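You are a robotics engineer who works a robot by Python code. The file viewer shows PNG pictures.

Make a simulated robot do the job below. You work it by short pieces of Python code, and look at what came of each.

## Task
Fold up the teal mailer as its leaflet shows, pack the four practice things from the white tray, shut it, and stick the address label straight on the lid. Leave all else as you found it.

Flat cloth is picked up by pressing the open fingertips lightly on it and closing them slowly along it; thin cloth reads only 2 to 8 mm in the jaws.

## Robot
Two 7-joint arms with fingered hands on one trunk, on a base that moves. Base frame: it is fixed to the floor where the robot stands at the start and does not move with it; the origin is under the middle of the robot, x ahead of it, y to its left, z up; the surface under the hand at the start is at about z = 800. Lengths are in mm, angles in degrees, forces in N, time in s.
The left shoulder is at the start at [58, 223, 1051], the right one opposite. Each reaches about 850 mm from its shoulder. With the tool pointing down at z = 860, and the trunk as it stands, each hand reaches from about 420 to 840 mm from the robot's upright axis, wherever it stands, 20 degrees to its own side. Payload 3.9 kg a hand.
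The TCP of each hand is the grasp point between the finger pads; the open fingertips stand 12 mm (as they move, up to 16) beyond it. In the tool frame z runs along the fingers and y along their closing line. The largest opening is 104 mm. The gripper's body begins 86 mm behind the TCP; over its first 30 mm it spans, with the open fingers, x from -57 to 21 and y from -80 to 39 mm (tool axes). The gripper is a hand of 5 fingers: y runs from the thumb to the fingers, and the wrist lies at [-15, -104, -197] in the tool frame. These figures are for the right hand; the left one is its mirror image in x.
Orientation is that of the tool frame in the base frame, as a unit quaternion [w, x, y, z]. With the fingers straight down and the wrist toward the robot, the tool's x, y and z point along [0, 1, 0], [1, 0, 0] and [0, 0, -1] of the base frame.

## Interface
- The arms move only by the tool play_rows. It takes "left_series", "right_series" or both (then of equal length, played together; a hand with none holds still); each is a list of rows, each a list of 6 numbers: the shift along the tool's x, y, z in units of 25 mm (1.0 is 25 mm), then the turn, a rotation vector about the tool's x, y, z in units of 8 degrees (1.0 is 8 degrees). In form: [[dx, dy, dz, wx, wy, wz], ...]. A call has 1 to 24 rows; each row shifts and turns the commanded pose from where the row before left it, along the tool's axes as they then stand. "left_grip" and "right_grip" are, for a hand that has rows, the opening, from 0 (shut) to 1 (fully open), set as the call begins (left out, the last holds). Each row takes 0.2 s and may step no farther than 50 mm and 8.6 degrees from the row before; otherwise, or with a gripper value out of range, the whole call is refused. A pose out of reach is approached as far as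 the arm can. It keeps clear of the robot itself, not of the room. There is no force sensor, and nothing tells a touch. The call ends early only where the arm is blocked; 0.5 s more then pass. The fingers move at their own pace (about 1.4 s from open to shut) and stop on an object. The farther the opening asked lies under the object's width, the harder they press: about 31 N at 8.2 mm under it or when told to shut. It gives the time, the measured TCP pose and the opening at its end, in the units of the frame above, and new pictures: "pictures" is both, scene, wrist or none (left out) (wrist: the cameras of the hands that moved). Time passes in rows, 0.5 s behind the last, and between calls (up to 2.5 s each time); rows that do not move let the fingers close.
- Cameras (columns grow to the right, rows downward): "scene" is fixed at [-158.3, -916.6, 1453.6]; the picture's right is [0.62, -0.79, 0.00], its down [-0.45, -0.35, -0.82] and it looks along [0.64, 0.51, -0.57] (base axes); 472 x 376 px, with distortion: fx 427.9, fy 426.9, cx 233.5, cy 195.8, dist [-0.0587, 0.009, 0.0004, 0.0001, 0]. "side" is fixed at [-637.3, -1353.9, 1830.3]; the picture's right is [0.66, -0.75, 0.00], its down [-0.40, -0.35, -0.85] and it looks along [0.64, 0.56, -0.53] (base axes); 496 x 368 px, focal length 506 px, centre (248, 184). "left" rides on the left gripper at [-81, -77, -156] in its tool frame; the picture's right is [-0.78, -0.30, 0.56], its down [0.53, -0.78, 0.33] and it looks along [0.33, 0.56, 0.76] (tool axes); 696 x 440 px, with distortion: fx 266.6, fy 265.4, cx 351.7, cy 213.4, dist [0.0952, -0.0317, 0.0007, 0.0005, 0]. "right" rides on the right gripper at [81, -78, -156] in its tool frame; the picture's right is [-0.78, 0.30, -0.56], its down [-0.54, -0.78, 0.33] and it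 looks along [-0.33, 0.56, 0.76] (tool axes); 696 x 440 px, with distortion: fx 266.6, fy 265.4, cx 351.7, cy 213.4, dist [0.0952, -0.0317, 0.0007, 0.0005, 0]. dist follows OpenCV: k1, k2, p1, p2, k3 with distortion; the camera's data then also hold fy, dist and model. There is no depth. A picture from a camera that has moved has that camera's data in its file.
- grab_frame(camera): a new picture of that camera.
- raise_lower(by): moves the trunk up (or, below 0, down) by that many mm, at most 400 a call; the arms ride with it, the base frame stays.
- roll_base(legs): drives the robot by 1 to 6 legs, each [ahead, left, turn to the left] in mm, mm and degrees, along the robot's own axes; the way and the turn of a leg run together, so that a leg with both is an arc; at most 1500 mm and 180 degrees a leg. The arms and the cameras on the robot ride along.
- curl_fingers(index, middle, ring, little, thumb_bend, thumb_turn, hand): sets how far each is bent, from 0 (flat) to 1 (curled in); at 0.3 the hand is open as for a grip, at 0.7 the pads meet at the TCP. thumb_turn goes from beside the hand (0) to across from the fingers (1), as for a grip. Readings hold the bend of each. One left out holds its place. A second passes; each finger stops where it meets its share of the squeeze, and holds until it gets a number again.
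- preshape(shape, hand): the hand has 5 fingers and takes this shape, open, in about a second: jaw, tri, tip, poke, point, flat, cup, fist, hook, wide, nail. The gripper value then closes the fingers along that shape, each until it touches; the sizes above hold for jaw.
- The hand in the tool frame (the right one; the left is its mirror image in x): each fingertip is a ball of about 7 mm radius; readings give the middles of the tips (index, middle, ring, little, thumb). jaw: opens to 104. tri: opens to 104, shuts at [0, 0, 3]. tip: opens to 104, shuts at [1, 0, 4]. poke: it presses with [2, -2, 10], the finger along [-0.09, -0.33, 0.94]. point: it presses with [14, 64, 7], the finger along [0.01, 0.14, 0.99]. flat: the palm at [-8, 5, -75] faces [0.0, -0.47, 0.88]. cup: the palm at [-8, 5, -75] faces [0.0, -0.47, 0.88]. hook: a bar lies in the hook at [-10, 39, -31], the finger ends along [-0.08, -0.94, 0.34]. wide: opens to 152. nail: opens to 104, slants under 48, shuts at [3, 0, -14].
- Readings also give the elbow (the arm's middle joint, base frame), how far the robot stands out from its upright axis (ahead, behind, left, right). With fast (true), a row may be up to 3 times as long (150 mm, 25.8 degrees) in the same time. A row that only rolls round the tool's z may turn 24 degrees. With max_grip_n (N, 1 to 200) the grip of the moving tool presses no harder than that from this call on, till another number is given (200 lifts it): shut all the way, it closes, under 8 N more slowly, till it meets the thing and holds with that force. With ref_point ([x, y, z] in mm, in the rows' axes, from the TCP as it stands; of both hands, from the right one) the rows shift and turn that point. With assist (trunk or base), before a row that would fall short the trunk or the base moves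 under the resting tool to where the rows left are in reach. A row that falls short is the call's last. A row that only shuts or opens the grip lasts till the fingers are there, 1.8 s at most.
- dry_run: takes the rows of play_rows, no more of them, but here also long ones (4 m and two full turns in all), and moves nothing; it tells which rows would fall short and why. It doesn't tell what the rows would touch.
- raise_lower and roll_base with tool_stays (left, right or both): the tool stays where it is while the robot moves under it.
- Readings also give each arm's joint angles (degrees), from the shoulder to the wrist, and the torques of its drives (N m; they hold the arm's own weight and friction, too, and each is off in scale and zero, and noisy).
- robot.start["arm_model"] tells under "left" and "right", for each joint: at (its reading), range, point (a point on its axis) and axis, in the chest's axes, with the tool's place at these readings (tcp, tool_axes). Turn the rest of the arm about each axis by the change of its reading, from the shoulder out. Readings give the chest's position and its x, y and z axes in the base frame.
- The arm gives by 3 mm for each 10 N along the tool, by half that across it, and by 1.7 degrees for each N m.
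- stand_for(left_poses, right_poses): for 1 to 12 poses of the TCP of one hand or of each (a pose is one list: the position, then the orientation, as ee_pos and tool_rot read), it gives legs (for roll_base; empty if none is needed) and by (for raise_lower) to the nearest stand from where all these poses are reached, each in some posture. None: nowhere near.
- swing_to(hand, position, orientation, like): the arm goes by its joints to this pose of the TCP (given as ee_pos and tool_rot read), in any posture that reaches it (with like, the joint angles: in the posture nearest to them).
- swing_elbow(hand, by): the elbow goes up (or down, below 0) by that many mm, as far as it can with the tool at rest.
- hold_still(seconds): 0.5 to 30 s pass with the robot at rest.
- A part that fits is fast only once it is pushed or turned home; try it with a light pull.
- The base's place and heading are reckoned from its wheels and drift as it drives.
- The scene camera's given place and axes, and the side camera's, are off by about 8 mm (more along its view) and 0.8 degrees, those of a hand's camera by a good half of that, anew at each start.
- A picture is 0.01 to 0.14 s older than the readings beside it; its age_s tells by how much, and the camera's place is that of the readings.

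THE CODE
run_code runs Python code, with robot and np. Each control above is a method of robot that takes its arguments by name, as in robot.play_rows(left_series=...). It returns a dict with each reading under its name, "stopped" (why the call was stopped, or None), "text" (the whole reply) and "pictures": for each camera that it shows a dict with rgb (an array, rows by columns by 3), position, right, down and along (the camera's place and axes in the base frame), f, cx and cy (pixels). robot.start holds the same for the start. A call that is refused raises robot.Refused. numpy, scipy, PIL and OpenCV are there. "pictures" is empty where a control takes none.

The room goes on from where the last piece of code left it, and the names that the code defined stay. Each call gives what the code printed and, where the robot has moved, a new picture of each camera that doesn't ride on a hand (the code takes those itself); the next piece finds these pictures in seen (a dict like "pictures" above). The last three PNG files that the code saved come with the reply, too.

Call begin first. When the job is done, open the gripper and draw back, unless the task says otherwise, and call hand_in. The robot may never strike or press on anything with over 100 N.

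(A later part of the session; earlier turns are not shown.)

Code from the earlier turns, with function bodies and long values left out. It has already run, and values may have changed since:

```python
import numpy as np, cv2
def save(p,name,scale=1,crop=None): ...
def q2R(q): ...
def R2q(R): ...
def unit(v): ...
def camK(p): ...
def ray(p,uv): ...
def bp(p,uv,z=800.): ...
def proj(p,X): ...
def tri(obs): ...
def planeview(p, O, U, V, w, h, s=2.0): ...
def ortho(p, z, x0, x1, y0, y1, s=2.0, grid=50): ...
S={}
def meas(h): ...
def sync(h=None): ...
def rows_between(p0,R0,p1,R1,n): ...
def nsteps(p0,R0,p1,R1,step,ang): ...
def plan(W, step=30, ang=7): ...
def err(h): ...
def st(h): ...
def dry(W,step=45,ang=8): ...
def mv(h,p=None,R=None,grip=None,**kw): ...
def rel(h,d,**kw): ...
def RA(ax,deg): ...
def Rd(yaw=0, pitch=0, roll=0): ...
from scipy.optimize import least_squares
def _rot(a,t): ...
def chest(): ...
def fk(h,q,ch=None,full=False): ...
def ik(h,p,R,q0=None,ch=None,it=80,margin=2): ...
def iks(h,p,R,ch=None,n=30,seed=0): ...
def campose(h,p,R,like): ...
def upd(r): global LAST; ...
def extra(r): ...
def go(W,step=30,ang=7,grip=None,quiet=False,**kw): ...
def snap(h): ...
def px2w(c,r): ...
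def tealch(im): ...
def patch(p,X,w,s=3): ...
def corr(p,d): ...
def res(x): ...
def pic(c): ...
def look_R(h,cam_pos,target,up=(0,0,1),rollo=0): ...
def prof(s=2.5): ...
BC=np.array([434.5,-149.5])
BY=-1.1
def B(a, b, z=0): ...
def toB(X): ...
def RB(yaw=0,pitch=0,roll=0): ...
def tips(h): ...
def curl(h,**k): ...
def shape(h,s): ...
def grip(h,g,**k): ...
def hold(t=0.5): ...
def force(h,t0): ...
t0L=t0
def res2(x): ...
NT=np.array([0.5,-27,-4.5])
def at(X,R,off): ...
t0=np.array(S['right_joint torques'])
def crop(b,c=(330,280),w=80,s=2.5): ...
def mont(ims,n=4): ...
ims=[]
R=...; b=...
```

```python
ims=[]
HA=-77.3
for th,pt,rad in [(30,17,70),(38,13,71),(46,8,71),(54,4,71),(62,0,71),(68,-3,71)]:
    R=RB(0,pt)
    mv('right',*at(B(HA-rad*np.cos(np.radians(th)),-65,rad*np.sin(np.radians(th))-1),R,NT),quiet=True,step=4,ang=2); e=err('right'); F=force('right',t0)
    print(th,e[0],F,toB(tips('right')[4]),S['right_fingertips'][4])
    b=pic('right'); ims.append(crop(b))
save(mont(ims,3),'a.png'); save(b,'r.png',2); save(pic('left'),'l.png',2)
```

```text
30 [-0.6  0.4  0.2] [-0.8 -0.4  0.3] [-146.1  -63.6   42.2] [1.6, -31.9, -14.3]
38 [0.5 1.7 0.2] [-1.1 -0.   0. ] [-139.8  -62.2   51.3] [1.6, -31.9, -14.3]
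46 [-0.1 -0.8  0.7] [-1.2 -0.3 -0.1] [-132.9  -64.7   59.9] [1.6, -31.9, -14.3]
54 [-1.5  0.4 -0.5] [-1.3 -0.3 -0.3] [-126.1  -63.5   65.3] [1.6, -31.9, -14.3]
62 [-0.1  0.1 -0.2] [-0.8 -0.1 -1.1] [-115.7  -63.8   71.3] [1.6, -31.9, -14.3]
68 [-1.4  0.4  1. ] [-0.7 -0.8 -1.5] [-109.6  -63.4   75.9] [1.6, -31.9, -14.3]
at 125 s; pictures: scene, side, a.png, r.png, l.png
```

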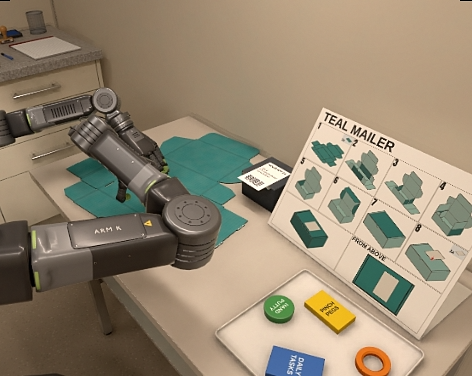

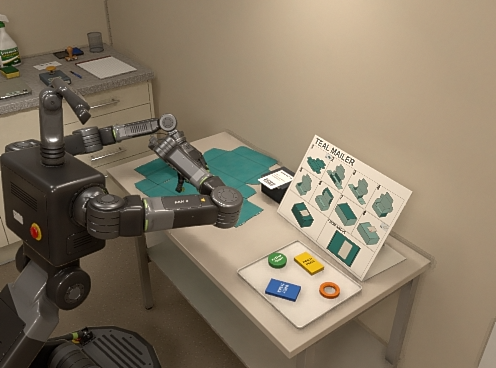

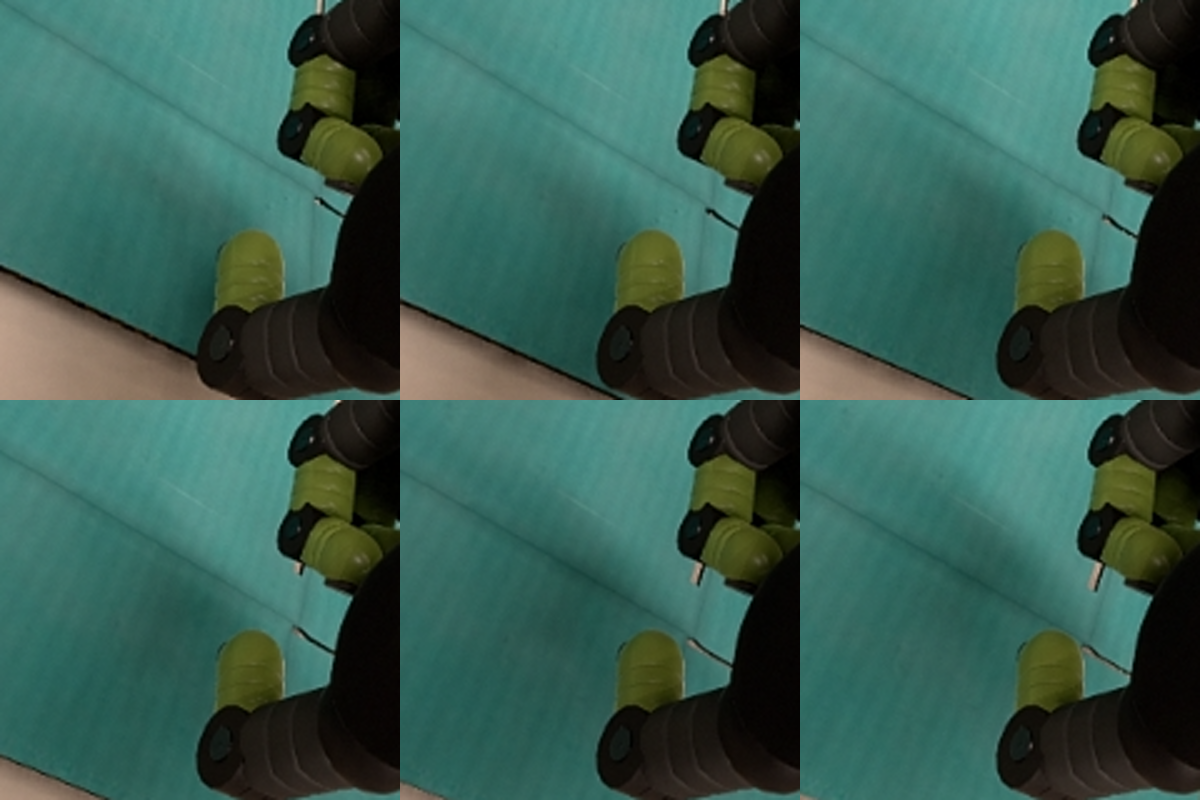

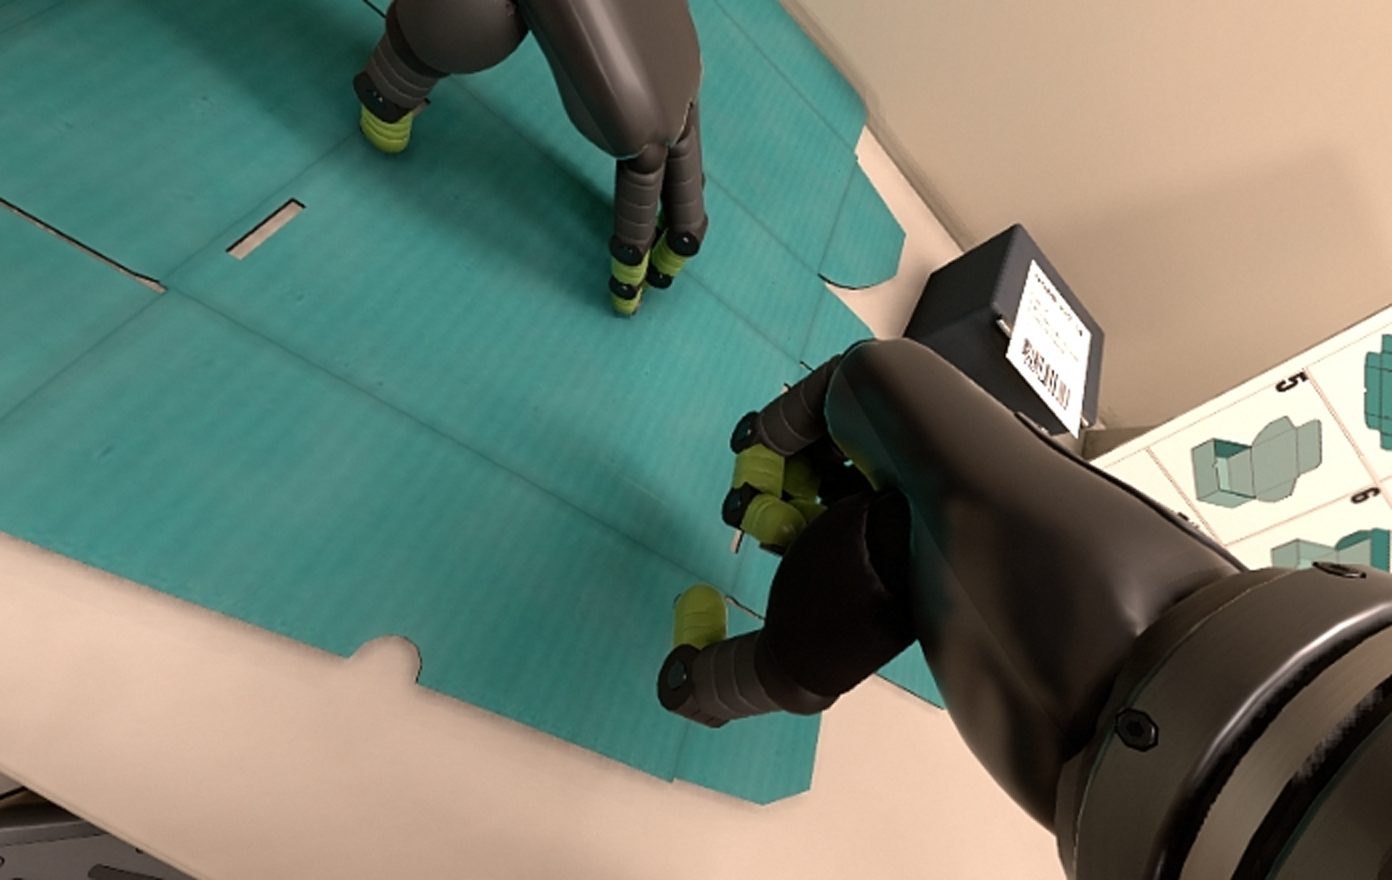

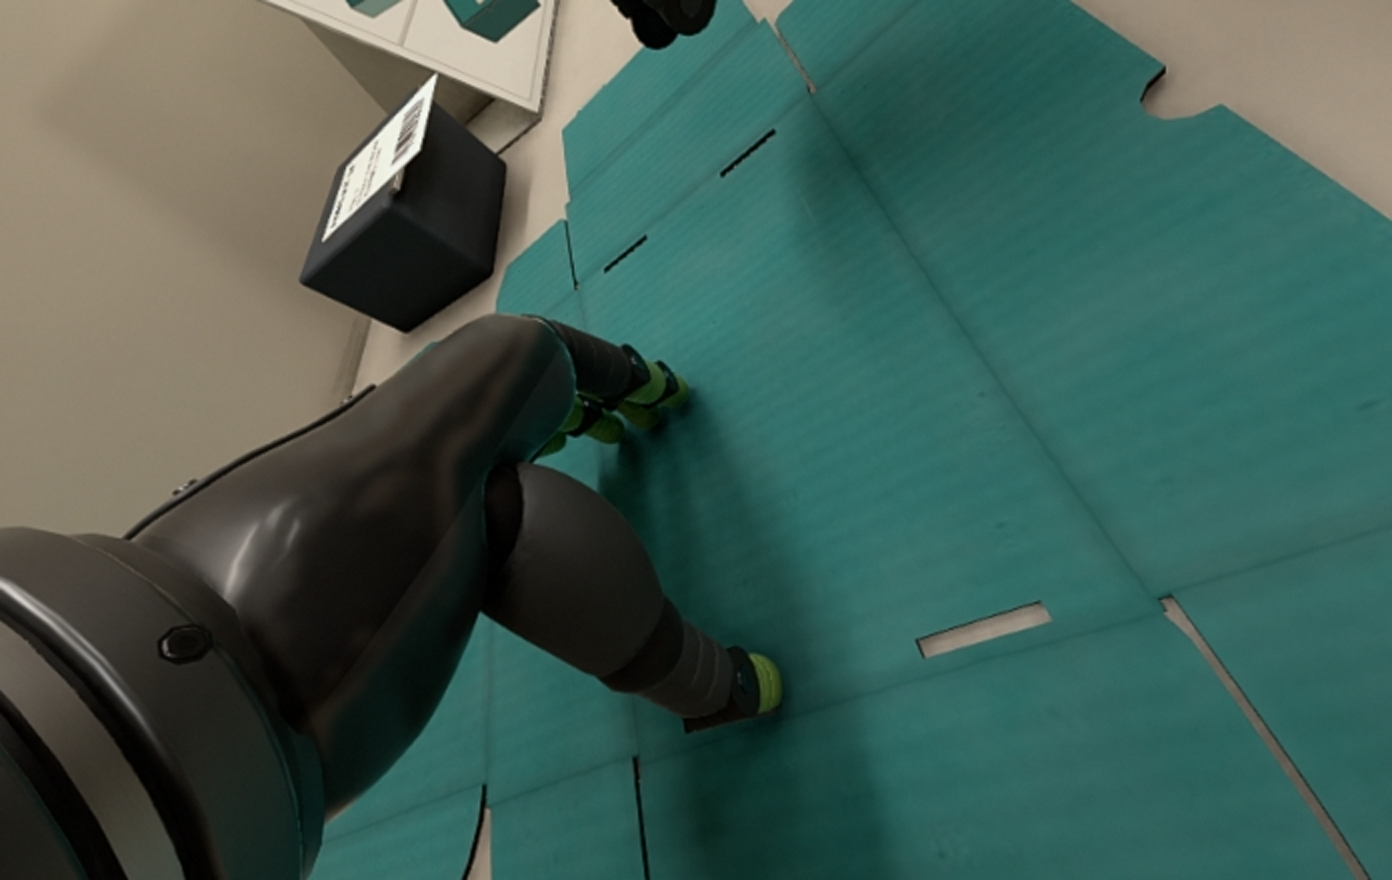

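```python
print(S['left_bend'],S['left_fingertips'],force('left',t0L)); st('left')
q=S['right_joint angles']
for pt,z in [(-8,0),(10,5),(20,10),(30,15),(40,20)]:
    q,e=ik('right',*at(B(-150,-65,z),RB(0,pt),NT),q); print(pt,q,e,fk('right',q,None,True)[2][[3,5]].round().tolist())
print(S['trunk travel left (down, up)'],S['chest position'])
```

```text
[0.3, 0.3, 0.3, 0.3, 0.38, 0.97] [[-6.2, 57.9, 3.4], [10.6, 59.1, 3.9], [28.4, 60.1, 0.4], [43.0, 57.2, -18.5], [-1.3, -57.1, -0.1]] [ 1.1  0.7 13.3]
left: p=[464.1 -95.  812.8] err=[ 3.5 -0.   7.8] rot_err=[-1.2 -0.4 -0. ] gap=94.5 q=[83, 23, -66, 67, 97, -73, -49] elb=[223, 188, 970]
-8 [ 81.3  32.2 -79.9 122.2  47.7 -96.5  85. ] 0.14186230782496254 [[201.0, -525.0, 965.0], [233.0, -226.0, 1003.0]]
10 [  81.1   32.4  -87.1  132.2   26.5 -100.6   93. ] 0.0038886350349403797 [[200.0, -526.0, 962.0], [173.0, -225.0, 983.0]]
20 [  80.8   31.6  -92.6  136.1   13.4 -104.5   96.2] 0.053173740646510176 [[201.0, -522.0, 958.0], [144.0, -224.0, 966.0]]
30 [  80.5   30.2  -99.3  138.3   -0.7 -108.8   98.3] 0.048542487938645185 [[203.0, -515.0, 953.0], [119.0, -224.0, 945.0]]
40 [  79.1   28.7 -105.7  138.7  -15.7 -113.    98.5] 0.2632704397717092 [[203.0, -508.0, 943.0], [100.0, -224.0, 919.0]]
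[-175.0, 216.0] [-111.7, -146.3, 1057.3]
at 125 s; pictures: none, as the robot has not moved
```

```python
BT=np.array([1,-31.5,-14.3])
R=RB(0,-3)
mv('right',*at(B(-175,-65,40),R,BT),step=15)
mv('right',*at(B(-175,-65,12),R,BT),step=8); t0=np.array(S['right_joint torques'])
mv('right',*at(B(-172,-65,5.5),R,BT),step=3)
ims=[]
for a_ in [-164,-160,-157,-154,-152]:
    mv('right',*at(B(a_,-65,5.5),R,BT),quiet=True,step=3); e=err('right'); F=force('right',t0)
    print(a_,e[0],F,toB(tips('right')[4]),S['right_fingertips'][4])
    ims.append(crop(pic('right')))
    if F[0]<-8: break
a0=a_
for z,pt in [(9,5),(12,13),(15,21),(18,28),(22,35)]:
    a_=a0+85-np.sqrt(85**2-z**2)
    R=RB(0,pt)
    mv('right',*at(B(a_,-65,z),R,BT),quiet=True,step=2,ang=2.5); e=err('right'); F=force('right',t0)
    print(z,e[0],F,toB(tips('right')[4]),S['right_fingertips'][4])
    b=pic('right'); ims.append(crop(b))
save(mont(ims,5),'a.png'); save(b,'r.png',2)
```

```text
right: p=[ 288.3 -213.9  825.6] err=[-0.7 -1.2  0. ] rot_err=[ 0.  -0.  -0.2] gap=25.1 q=[84, 32, -79, 130, 47, -103, 90] elb=[205, -521, 979]
right: p=[ 290.1 -214.   798.4] err=[ 1.1 -1.3  0.8] rot_err=[-0.   0.1 -0.2] gap=25.1 q=[81, 32, -82, 129, 42, -100, 90] elb=[200, -528, 964]
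right: p=[ 290.7 -211.7  791.7] err=[-1.3  1.1  0.6] rot_err=[-0.   0.1 -0.2] gap=24.8 q=[80, 32, -82, 128, 41, -100, 90] elb=[197, -527, 961]
-164 [0.1 0.7 1.3] [ 0.6  0.8 -0.3] [-163.2  -63.9    6.4] [1.3, -30.9, -13.8]
-160 [-1.1  1.3  1.1] [-1.4  0.8  2.9] [-160.4  -63.3    6.3] [1.3, -30.9, -13.8]
-157 [-0.2  0.2  1.2] [-3.2 -0.   3.6] [-157.7  -64.9    6.6] [0.9, -32.1, -13.9]
-154 [-3.7  0.7  1.5] [-5.3  0.1  4. ] [-159.5  -64.5    7.1] [0.8, -33.5, -13.9]
-152 [-5.8  0.5  1.9] [-7.5 -0.5  4.5] [-159.7  -64.9    7.4] [0.8, -33.5, -13.9]
9 [-2.4 -1.   1. ] [-8.2  0.  -0.7] [-156.9  -65.4    8.7] [1.7, -34.8, -12.9]
12 [-4.8 -0.4 -0.7] [-9.   0.2 -1.9] [-158.8  -64.8    9.7] [1.7, -34.8, -12.9]
15 [-6.5  0.3 -1.5] [-10.4   0.2  -2. ] [-161.4  -65.2   10.2] [0.8, -36.8, -12.3]
18 [-7.   1.1 -1. ] [-12.1   0.5  -2.5] [-160.9  -64.6   13.3] [0.8, -36.8, -12.3]
22 [-6.1  1.1  0.3] [-7.9  1.3 -2.1] [-157.1  -64.1   21.5] [1.1, -33.7, -14.4]
at 144 s; pictures: scene, side, a.png, r.png
```

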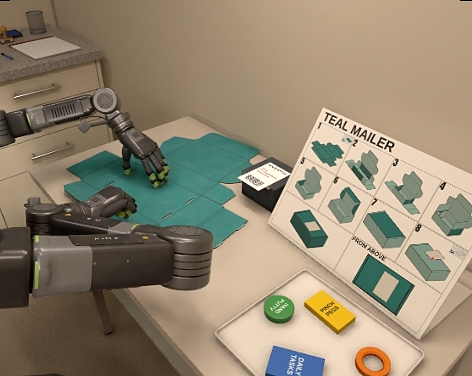

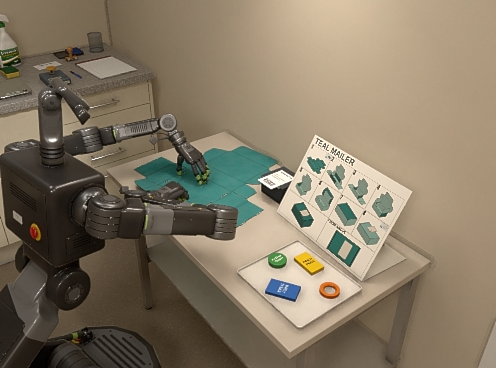

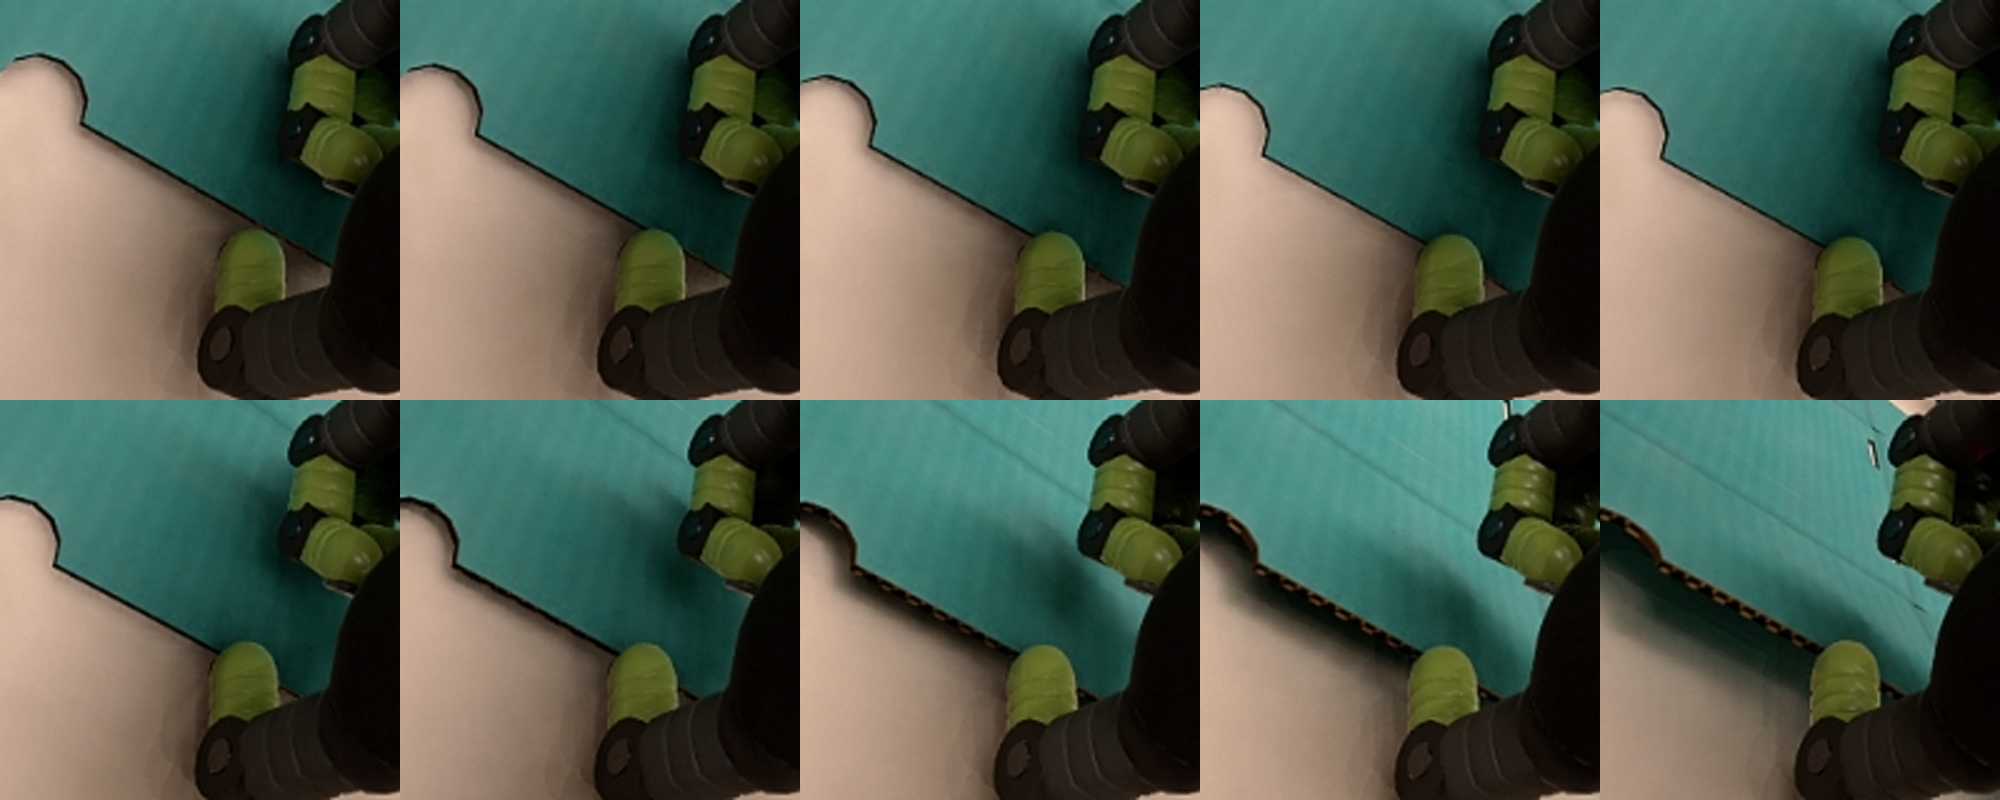

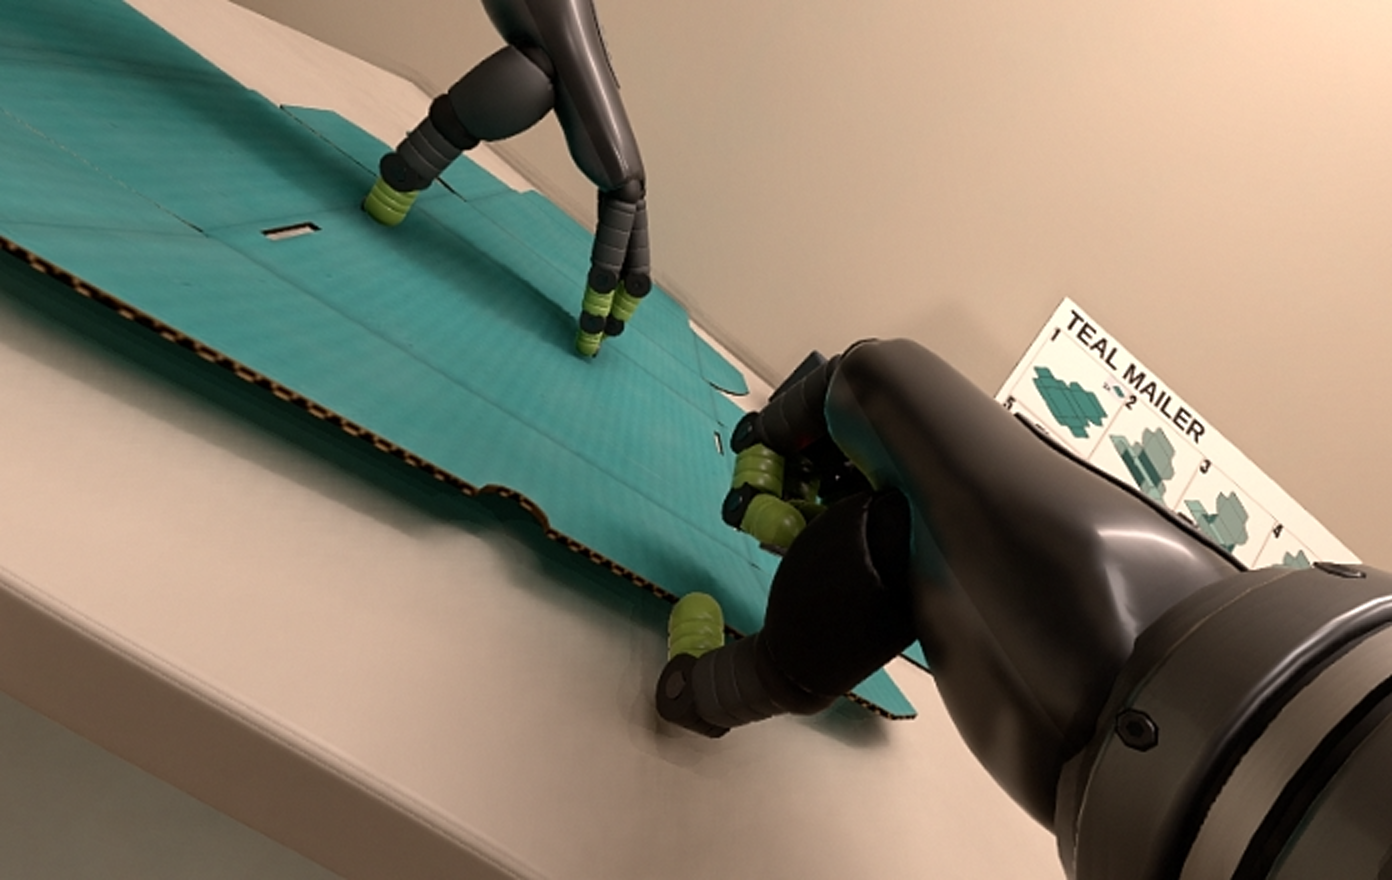

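```python
ims=[]
for th in [18,22,26,30,34,38,43,48,54,60]:
    t=np.radians(th); R=RB(0,35)
    mv('right',*at(B(HA-69*np.cos(t)-4.8,-65,69*np.sin(t)+5),R,BT),quiet=True,step=2); e=err('right'); F=force('right',t0)
    print(th,e[0],F,'rad %.1f tan %.1f'%(-F[0]*np.cos(t)+F[2]*np.sin(t),-F[0]*np.sin(t)-F[2]*np.cos(t)),toB(tips('right')[4]),S['right_fingertips'][4])
    b=pic('right'); ims.append(crop(b))
    if np.linalg.norm(F)<2.5: break
save(mont(ims,5),'a.png'); save(b,'r.png',2)
```

```text
18 [-6.9  0.9 -0.9] [-10.1   0.9  -1.7] rad 9.1 tan 4.8 [-156.6  -64.4   24.6] [1.1, -33.7, -14.4]
22 [-6.5  0.5  0.6] [-11.2   0.9  -1.5] rad 9.8 tan 5.5 [-154.5  -64.8   30.7] [1.1, -33.7, -14.4]
26 [-7.2  2.   0.6] [-10.2   1.6  -1.4] rad 8.6 tan 5.8 [-153.4  -63.4   35.1] [1.1, -33.7, -14.4]
30 [-6.   2.1  0. ] [-12.6   0.6   0.3] rad 11.1 tan 6.0 [-149.9  -63.2   38.9] [1.1, -33.7, -14.4]
34 [-6.6  1.4  0.7] [-13.    0.1   1.4] rad 11.5 tan 6.1 [-147.9  -63.9   43.6] [1.1, -33.7, -14.4]
38 [-6.8  0.9  1.2] [-13.    1.2   2.6] rad 11.8 tan 5.9 [-145.2  -64.3   47.9] [1.1, -33.7, -14.4]
43 [-6.2 -0.   2.5] [-12.7   0.6   4.4] rad 12.3 tan 5.5 [-139.8  -65.7   54.4] [0.6, -32.6, -14.4]
48 [-5.9  1.4  3.3] [-11.6   0.6   5.5] rad 11.8 tan 4.9 [-134.9  -64.8   59.6] [0.0, -32.2, -14.4]
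54 [-2.   1.1 -1.3] [-2.2  1.1 -1.5] rad 0.1 tan 2.7 [-124.6  -64.7   58.7] [0.4, -32.0, -13.4]
60 [-1.9  0.5 -2. ] [-3.1  1.6 -1.8] rad 0.0 tan 3.6 [-118.4  -65.2   61.9] [0.4, -32.0, -13.4]
at 160 s; pictures: scene, side, a.png, r.png
```

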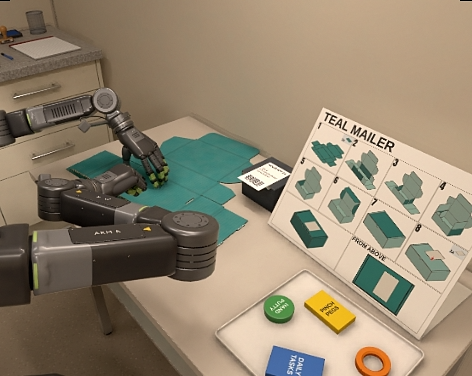

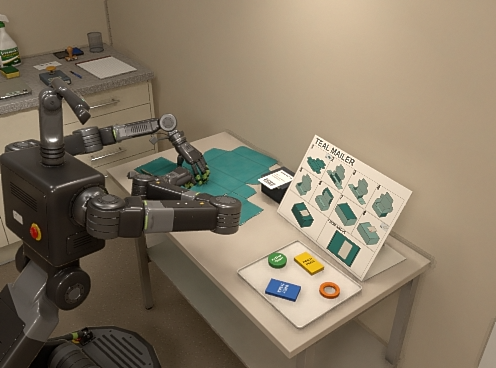

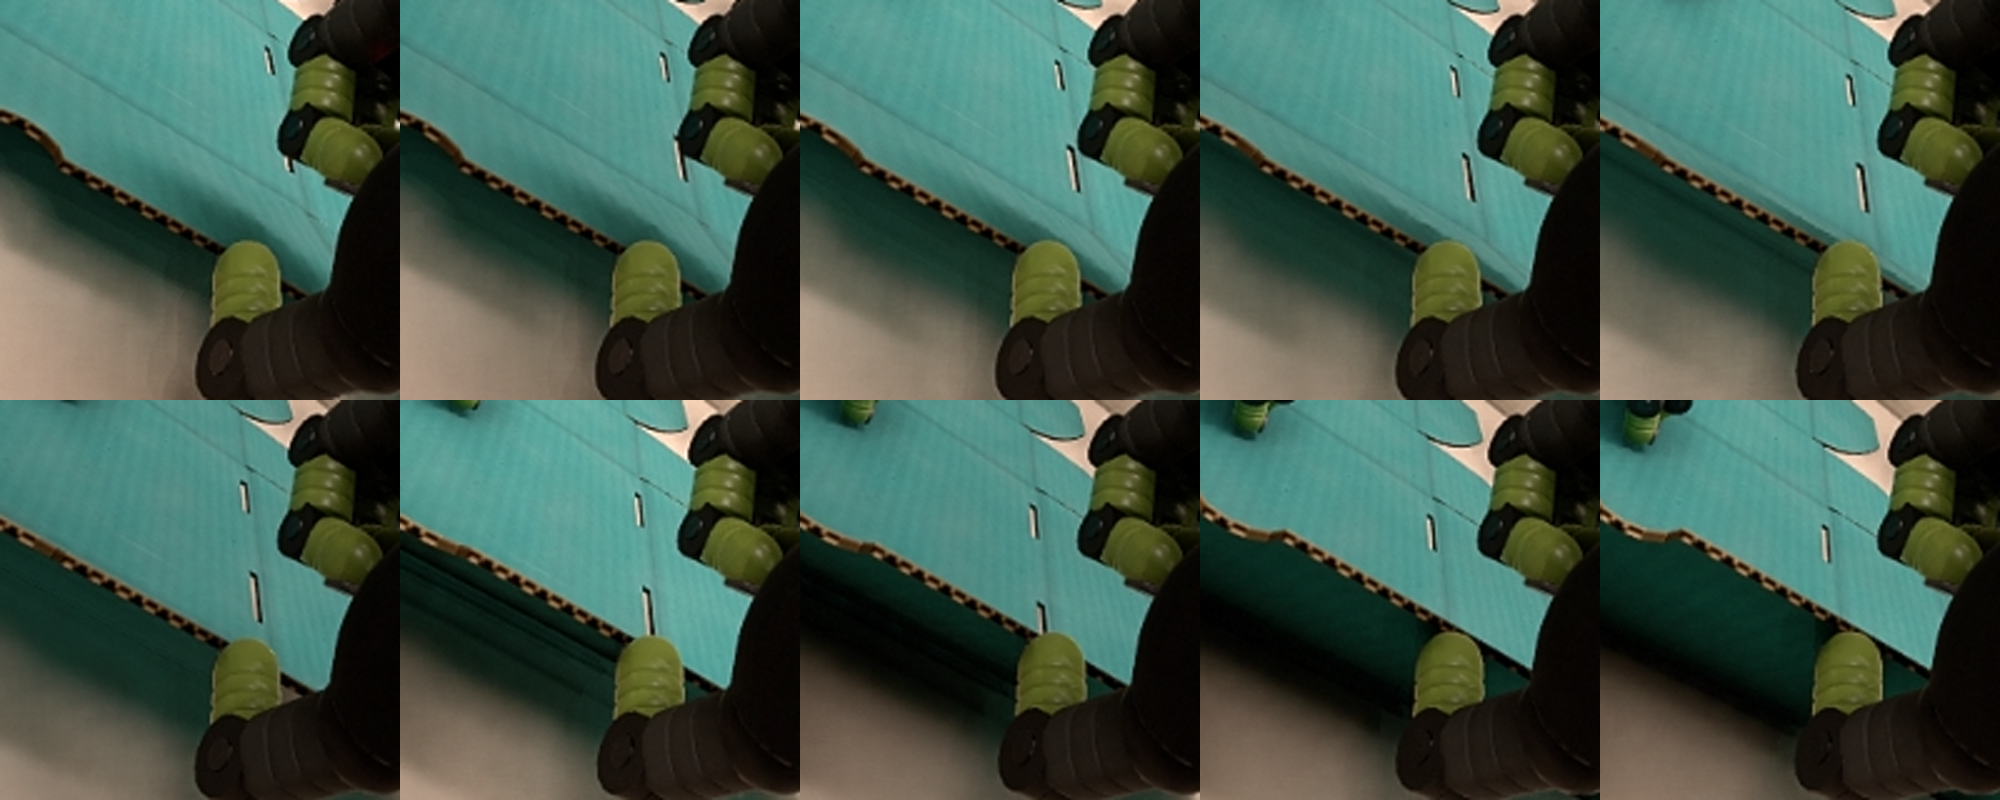

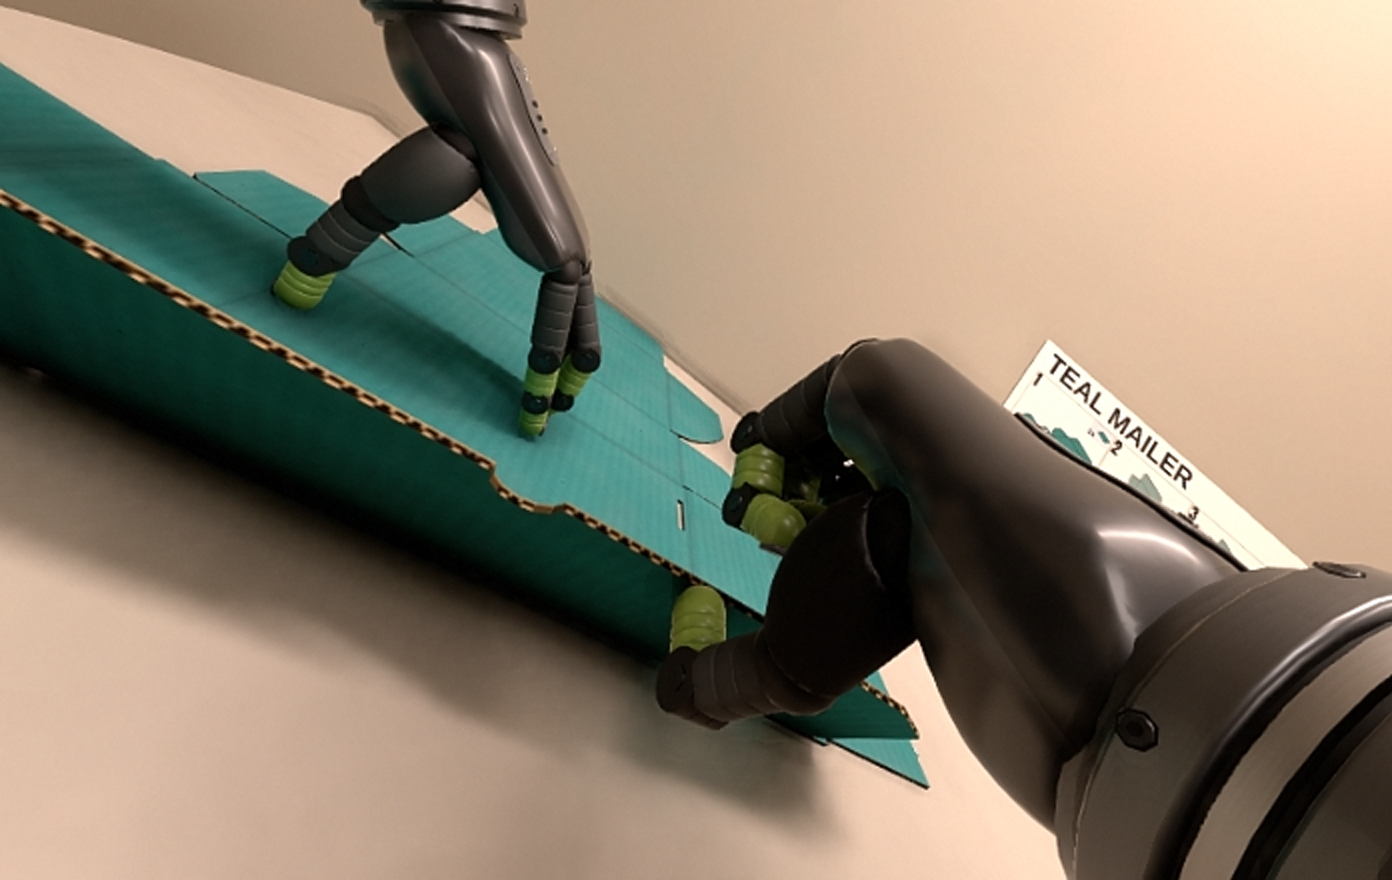

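```python
lib4=r'''
# panels: name -> (parent, hinge point (a,b), outward direction (a,b), outline)
def mk():
    P={}
    P['base']=(None,None,None,[(-76.5,-119.5),(76.3,-119.5),(76.3,119.5),(-76.5,119.5)])
    P['F']=('base',(-76.5,0),(-1,0),[(-76.5,-118),(-154.2,-118),(-154.2,-11),(-144,-5),(-144,5),(-154.2,11),(-154.2,118),(-76.5,118)])
    P['K']=('base',(76.3,0),(1,0),[(76.3,-118),(154,-118),(154,118),(76.3,118)])
    P['lid']=('K',(154,0),(1,0),[(154,-110.5),(303,-110.5),(303,110.5),(154,110.5)])
    P['T']=('lid',(303,0),(1,0),[(303,-106),(356,-106),(369,-101),(374,-88),(374,88),(369,101),(356,106),(303,106)])
    for n,s in (('L',1),('R',-1)):
        P['eF'+n]=('F',(0,118*s),(0,s),[(-79,118*s),(-79,186*s),(-83,190*s),(-137,190*s),(-149.5,165*s),(-152,118*s)])
        P['eK'+n]=('K',(0,118*s),(0,s),[(79,118*s),(79,186*s),(83,190*s),(137,190*s),(149.5,165*s),(152,118*s)])
        P['S'+n]=('base',(0,119.5*s),(0,s),[(-76.5,119.5*s),(-76.5,199.4*s),(76.5,199.4*s),(76.5,119.5*s)])
        P['P'+n]=('S'+n,(0,199.4*s),(0,s),[(-73,199.4*s),(-73,206*s),(73,206*s),(73,199.4*s)])
        P['I'+n]=('P'+n,(0,206*s),(0,s),[(-73,206*s),(-70.6,282*s),(-55,282*s),(-54,285*s),(-28,285*s),(-27,282*s),(27,282*s),(28,285*s),(54,285*s),(55,282*s),(70.6,282*s),(73,206*s)])
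        P['D'+n]=('lid',(0,110.5*s),(0,s),[(156,110.5*s),(159,124*s),(170,141*s),(190,160*s),(222,179*s),(273.6,179*s),(296,110.5*s)])
    return P
PAN=mk(); ANG={k:0. for k in PAN}
def ptf(n,A):
    par,h,d,_=PAN[n]
    if par is None: return np.eye(3),np.zeros(3)
    R,t=ptf(par,A); ax=np.cross([d[0],d[1],0],[0,0,1]); Rl=RA(ax,A[n]); h=np.array([h[0],h[1],-0.8])
    return R@Rl,R@(h-Rl@h)+t
def ppt(n,pt,A=None,off=-0.8):
    R,t=ptf(n,A or ANG); return R@np.array([pt[0],pt[1],off])+t
def pout(n,A=None): return np.array([B(*ppt(n,p,A)) for p in PAN[n][3]])
def overlay(p,A=None,s=2,names=None,col=(255,60,60)):
    im=cv2.resize(np.ascontiguousarray(p['rgb']),None,fx=s,fy=s,interpolation=cv2.INTER_CUBIC)
    for n in (names or PAN):
        O=pout(n,A); pts=np.vstack([np.linspace(O[i],O[(i+1)%len(O)],max(2,int(np.linalg.norm(O[i]-O[(i+1)%len(O)])/5))) for i in range(len(O))])
        for u in proj(p,pts):
            if -10<u[0]<800 and -10<u[1]<500: cv2.circle(im,(int(round(u[0]*s+(s-1)/2)),int(round(u[1]*s+(s-1)/2))),1,col,-1)
    return im
def fit(obs,keys,pose=False,apply=True):
    # obs: (picture, panel, flat point, pixel in 2x picture)
    global BC,BY
    bc,by=BC.copy(),BY
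    def f(x):
        global BC,BY
        A=dict(ANG); A.update(zip(keys,x))
        if pose: BC=x[-3:-1].copy(); BY=x[-1]
        return np.concatenate([proj(p,B(*ppt(n,pt,A)))-(np.array(uv)-0.5)/2 for p,n,pt,uv in obs])
    s=least_squares(f,np.r_[[ANG[k] for k in keys],list(BC)+[BY] if pose else []]); r=f(s.x)
    print(dict(zip(keys,s.x.round(1))),BC,round(BY,2),'res',r.round(1))
    if apply: ANG.update(zip(keys,map(float,s.x)))
    else: BC,BY=bc,by
'''
open('lib4.py','w').write(lib4); exec(lib4)
HA=-76.5
def wallpt(th,r,off=9.5):
    t=np.radians(th); return (-r*np.cos(t)-off*np.sin(t), r*np.sin(t)-off*np.cos(t)-0.8)
for th,pt in [(72,30),(82,24),(92,18),(102,14),(110,10),(117,8)]:
    da,z=wallpt(th,65)
    mv('right',*at(B(HA+da,-65,z),RB(0,pt),BT),quiet=True,step=5,ang=3); e=err('right'); F=force('right',t0)
    print(th,e[0],F,toB(tips('right')[4]))
ANG['F']=114; a1=pic('left'); save(overlay(a1),'l0.png')
W=[at(B(HA+wallpt(th,65)[0],-65,wallpt(th,65)[1]),RB(0,8),BT) for th in (105,95,85,75,65)]
go({'right':W},step=5); hold(1)
ANG['F']=90; a2=pic('left'); b2=pic('right'); save(overlay(a2),'l.png'); save(overlay(b2),'r.png')
```

```text
72 [-0.7  0.6 -1. ] [-4.4 -0.  -0.6] [-106.3  -65.1   56.1]
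82 [-1.3 -0.3 -1. ] [-4.9  0.6 -1.7] [-96.3 -65.9  60.3]
92 [-1.3 -1.2 -1.4] [-4.2  0.8 -1.6] [-85.2 -66.9  62.1]
102 [-2.  -0.2 -0.6] [-4.5 -0.2 -1.3] [-74.5 -65.9  63.4]
110 [-2.9 -0.3  0.4] [-4.3 -0.1 -2.1] [-67.8 -66.   63.1]
117 [-1.9  0.7 -1.1] [-4.1 -0.2 -2.4] [-59.  -65.   59.8]
right: p=[ 353.7 -215.8  845.8] err=[-0.2 -1.8 -0. ] rot_err=[-0.   0.3  0.2] gap=25.0 q=[88, 32, -82, 125, 38, -96, 87] elb=[209, -529, 993]
at 175 s; pictures: scene, side, l0.png, l.png, r.png
```

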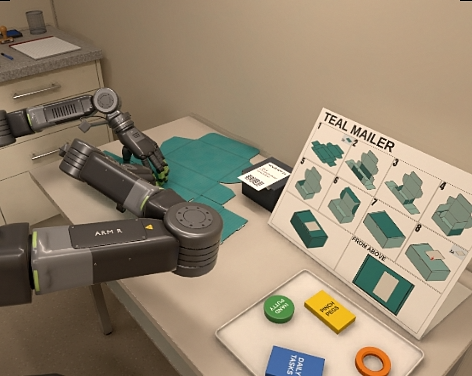

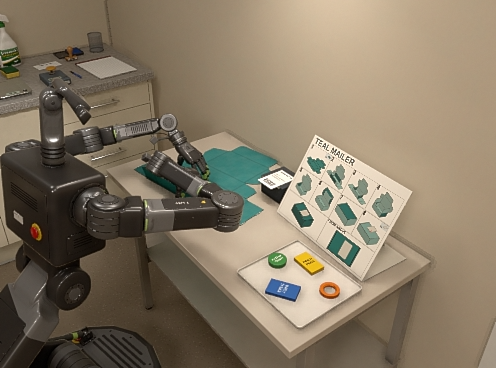

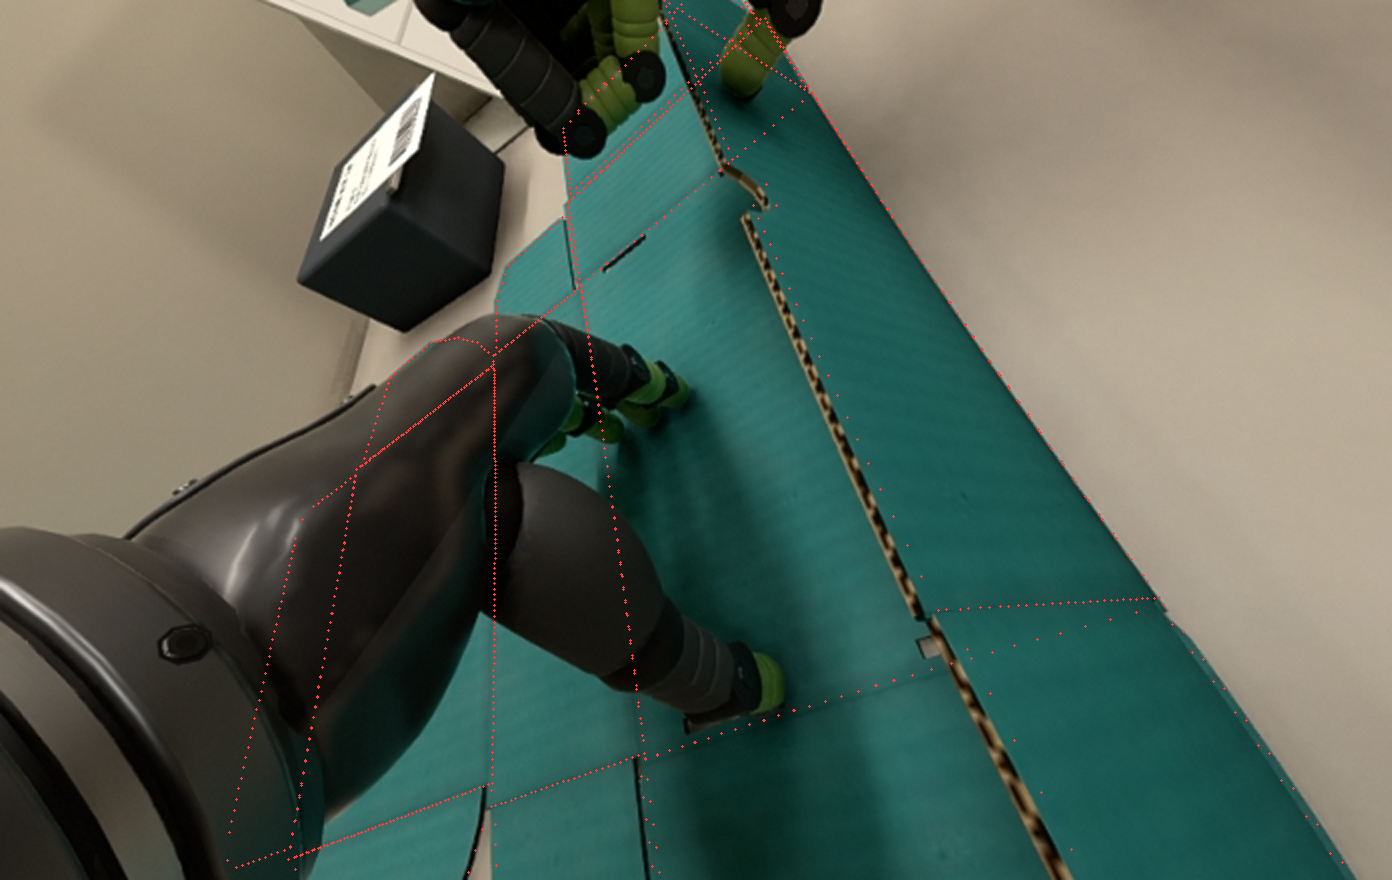

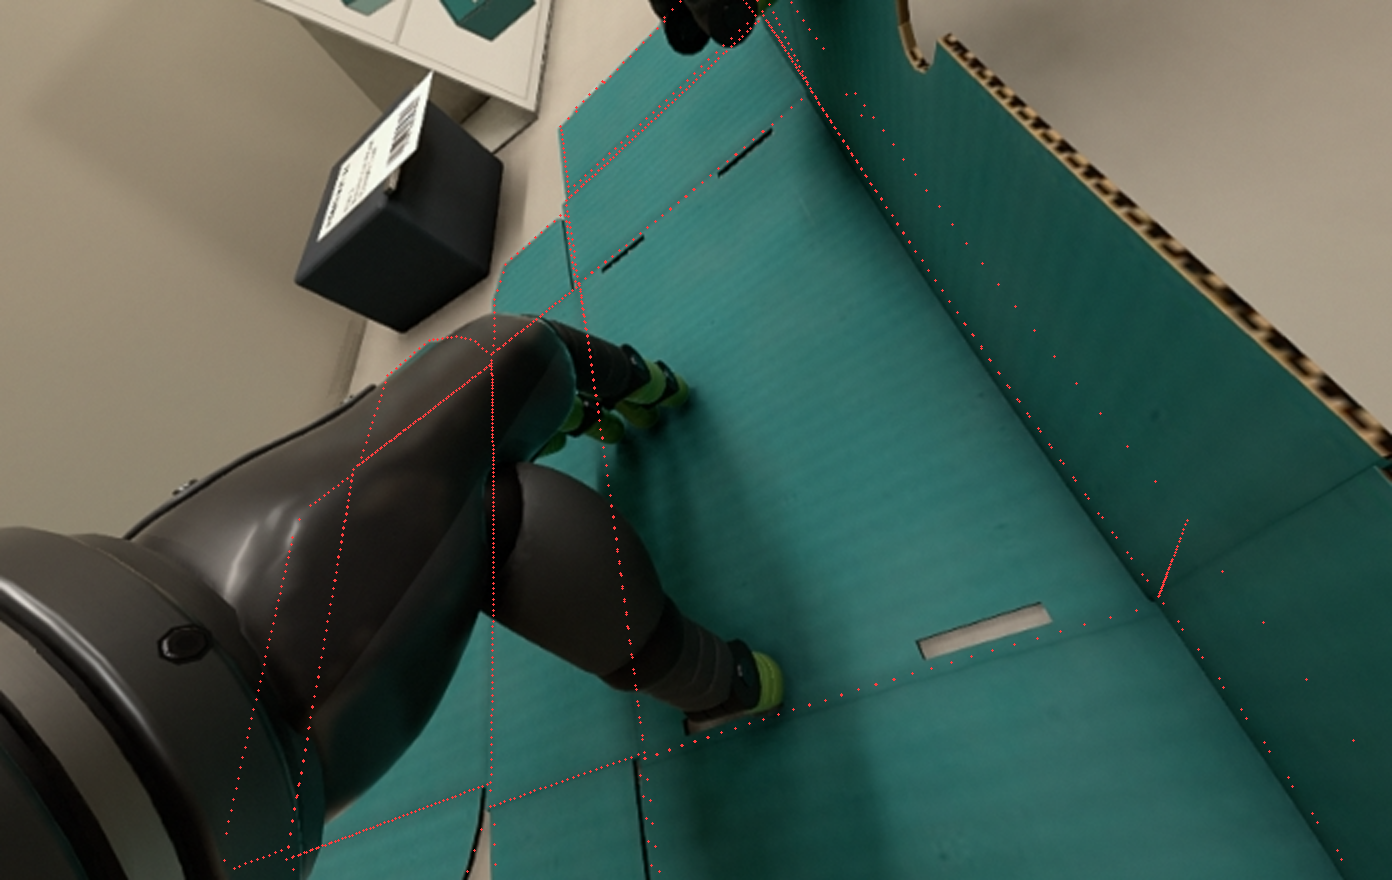

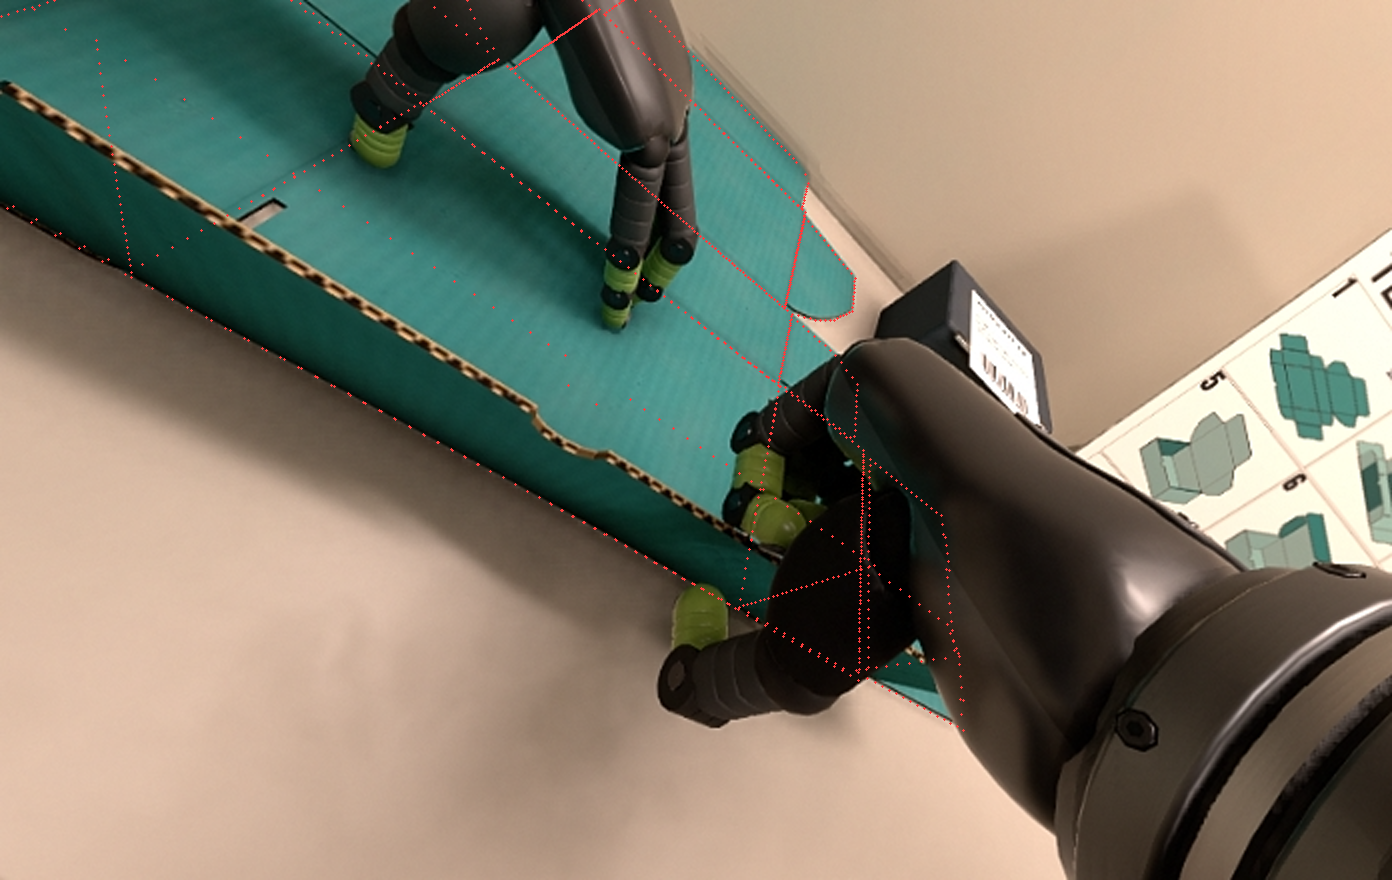

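```python
fit([(a1,'F',(-154.2,11),(745,216)),(a1,'F',(-154.2,118),(922,618))],['F'])
fit([(a2,'F',(-154.2,11),(945,38)),(b2,'F',(-154.2,11),(533,408)),(b2,'F',(-154.2,-11),(606,455))],['F'])
rel('right',(0,0,25),step=8); hold(5)
a2=pic('left'); save(overlay(a2),'l.png')
```

```text
{'F': np.float64(116.4)} [ 434.5 -149.5] -1.1 res [ 0.4  0.1 -0.3 -0.5]
{'F': np.float64(75.6)} [ 434.5 -149.5] -1.1 res [-0.8 -2.1 -0.9 -0.2 -1.5 -1.6]
right: p=[ 352.6 -214.4  870.1] err=[-1.3 -0.4 -0.7] rot_err=[-0.   0.3  0.2] gap=25.0 q=[91, 32, -80, 125, 41, -98, 86] elb=[211, -530, 1009]
at 183 s; pictures: scene, side, l.png
```

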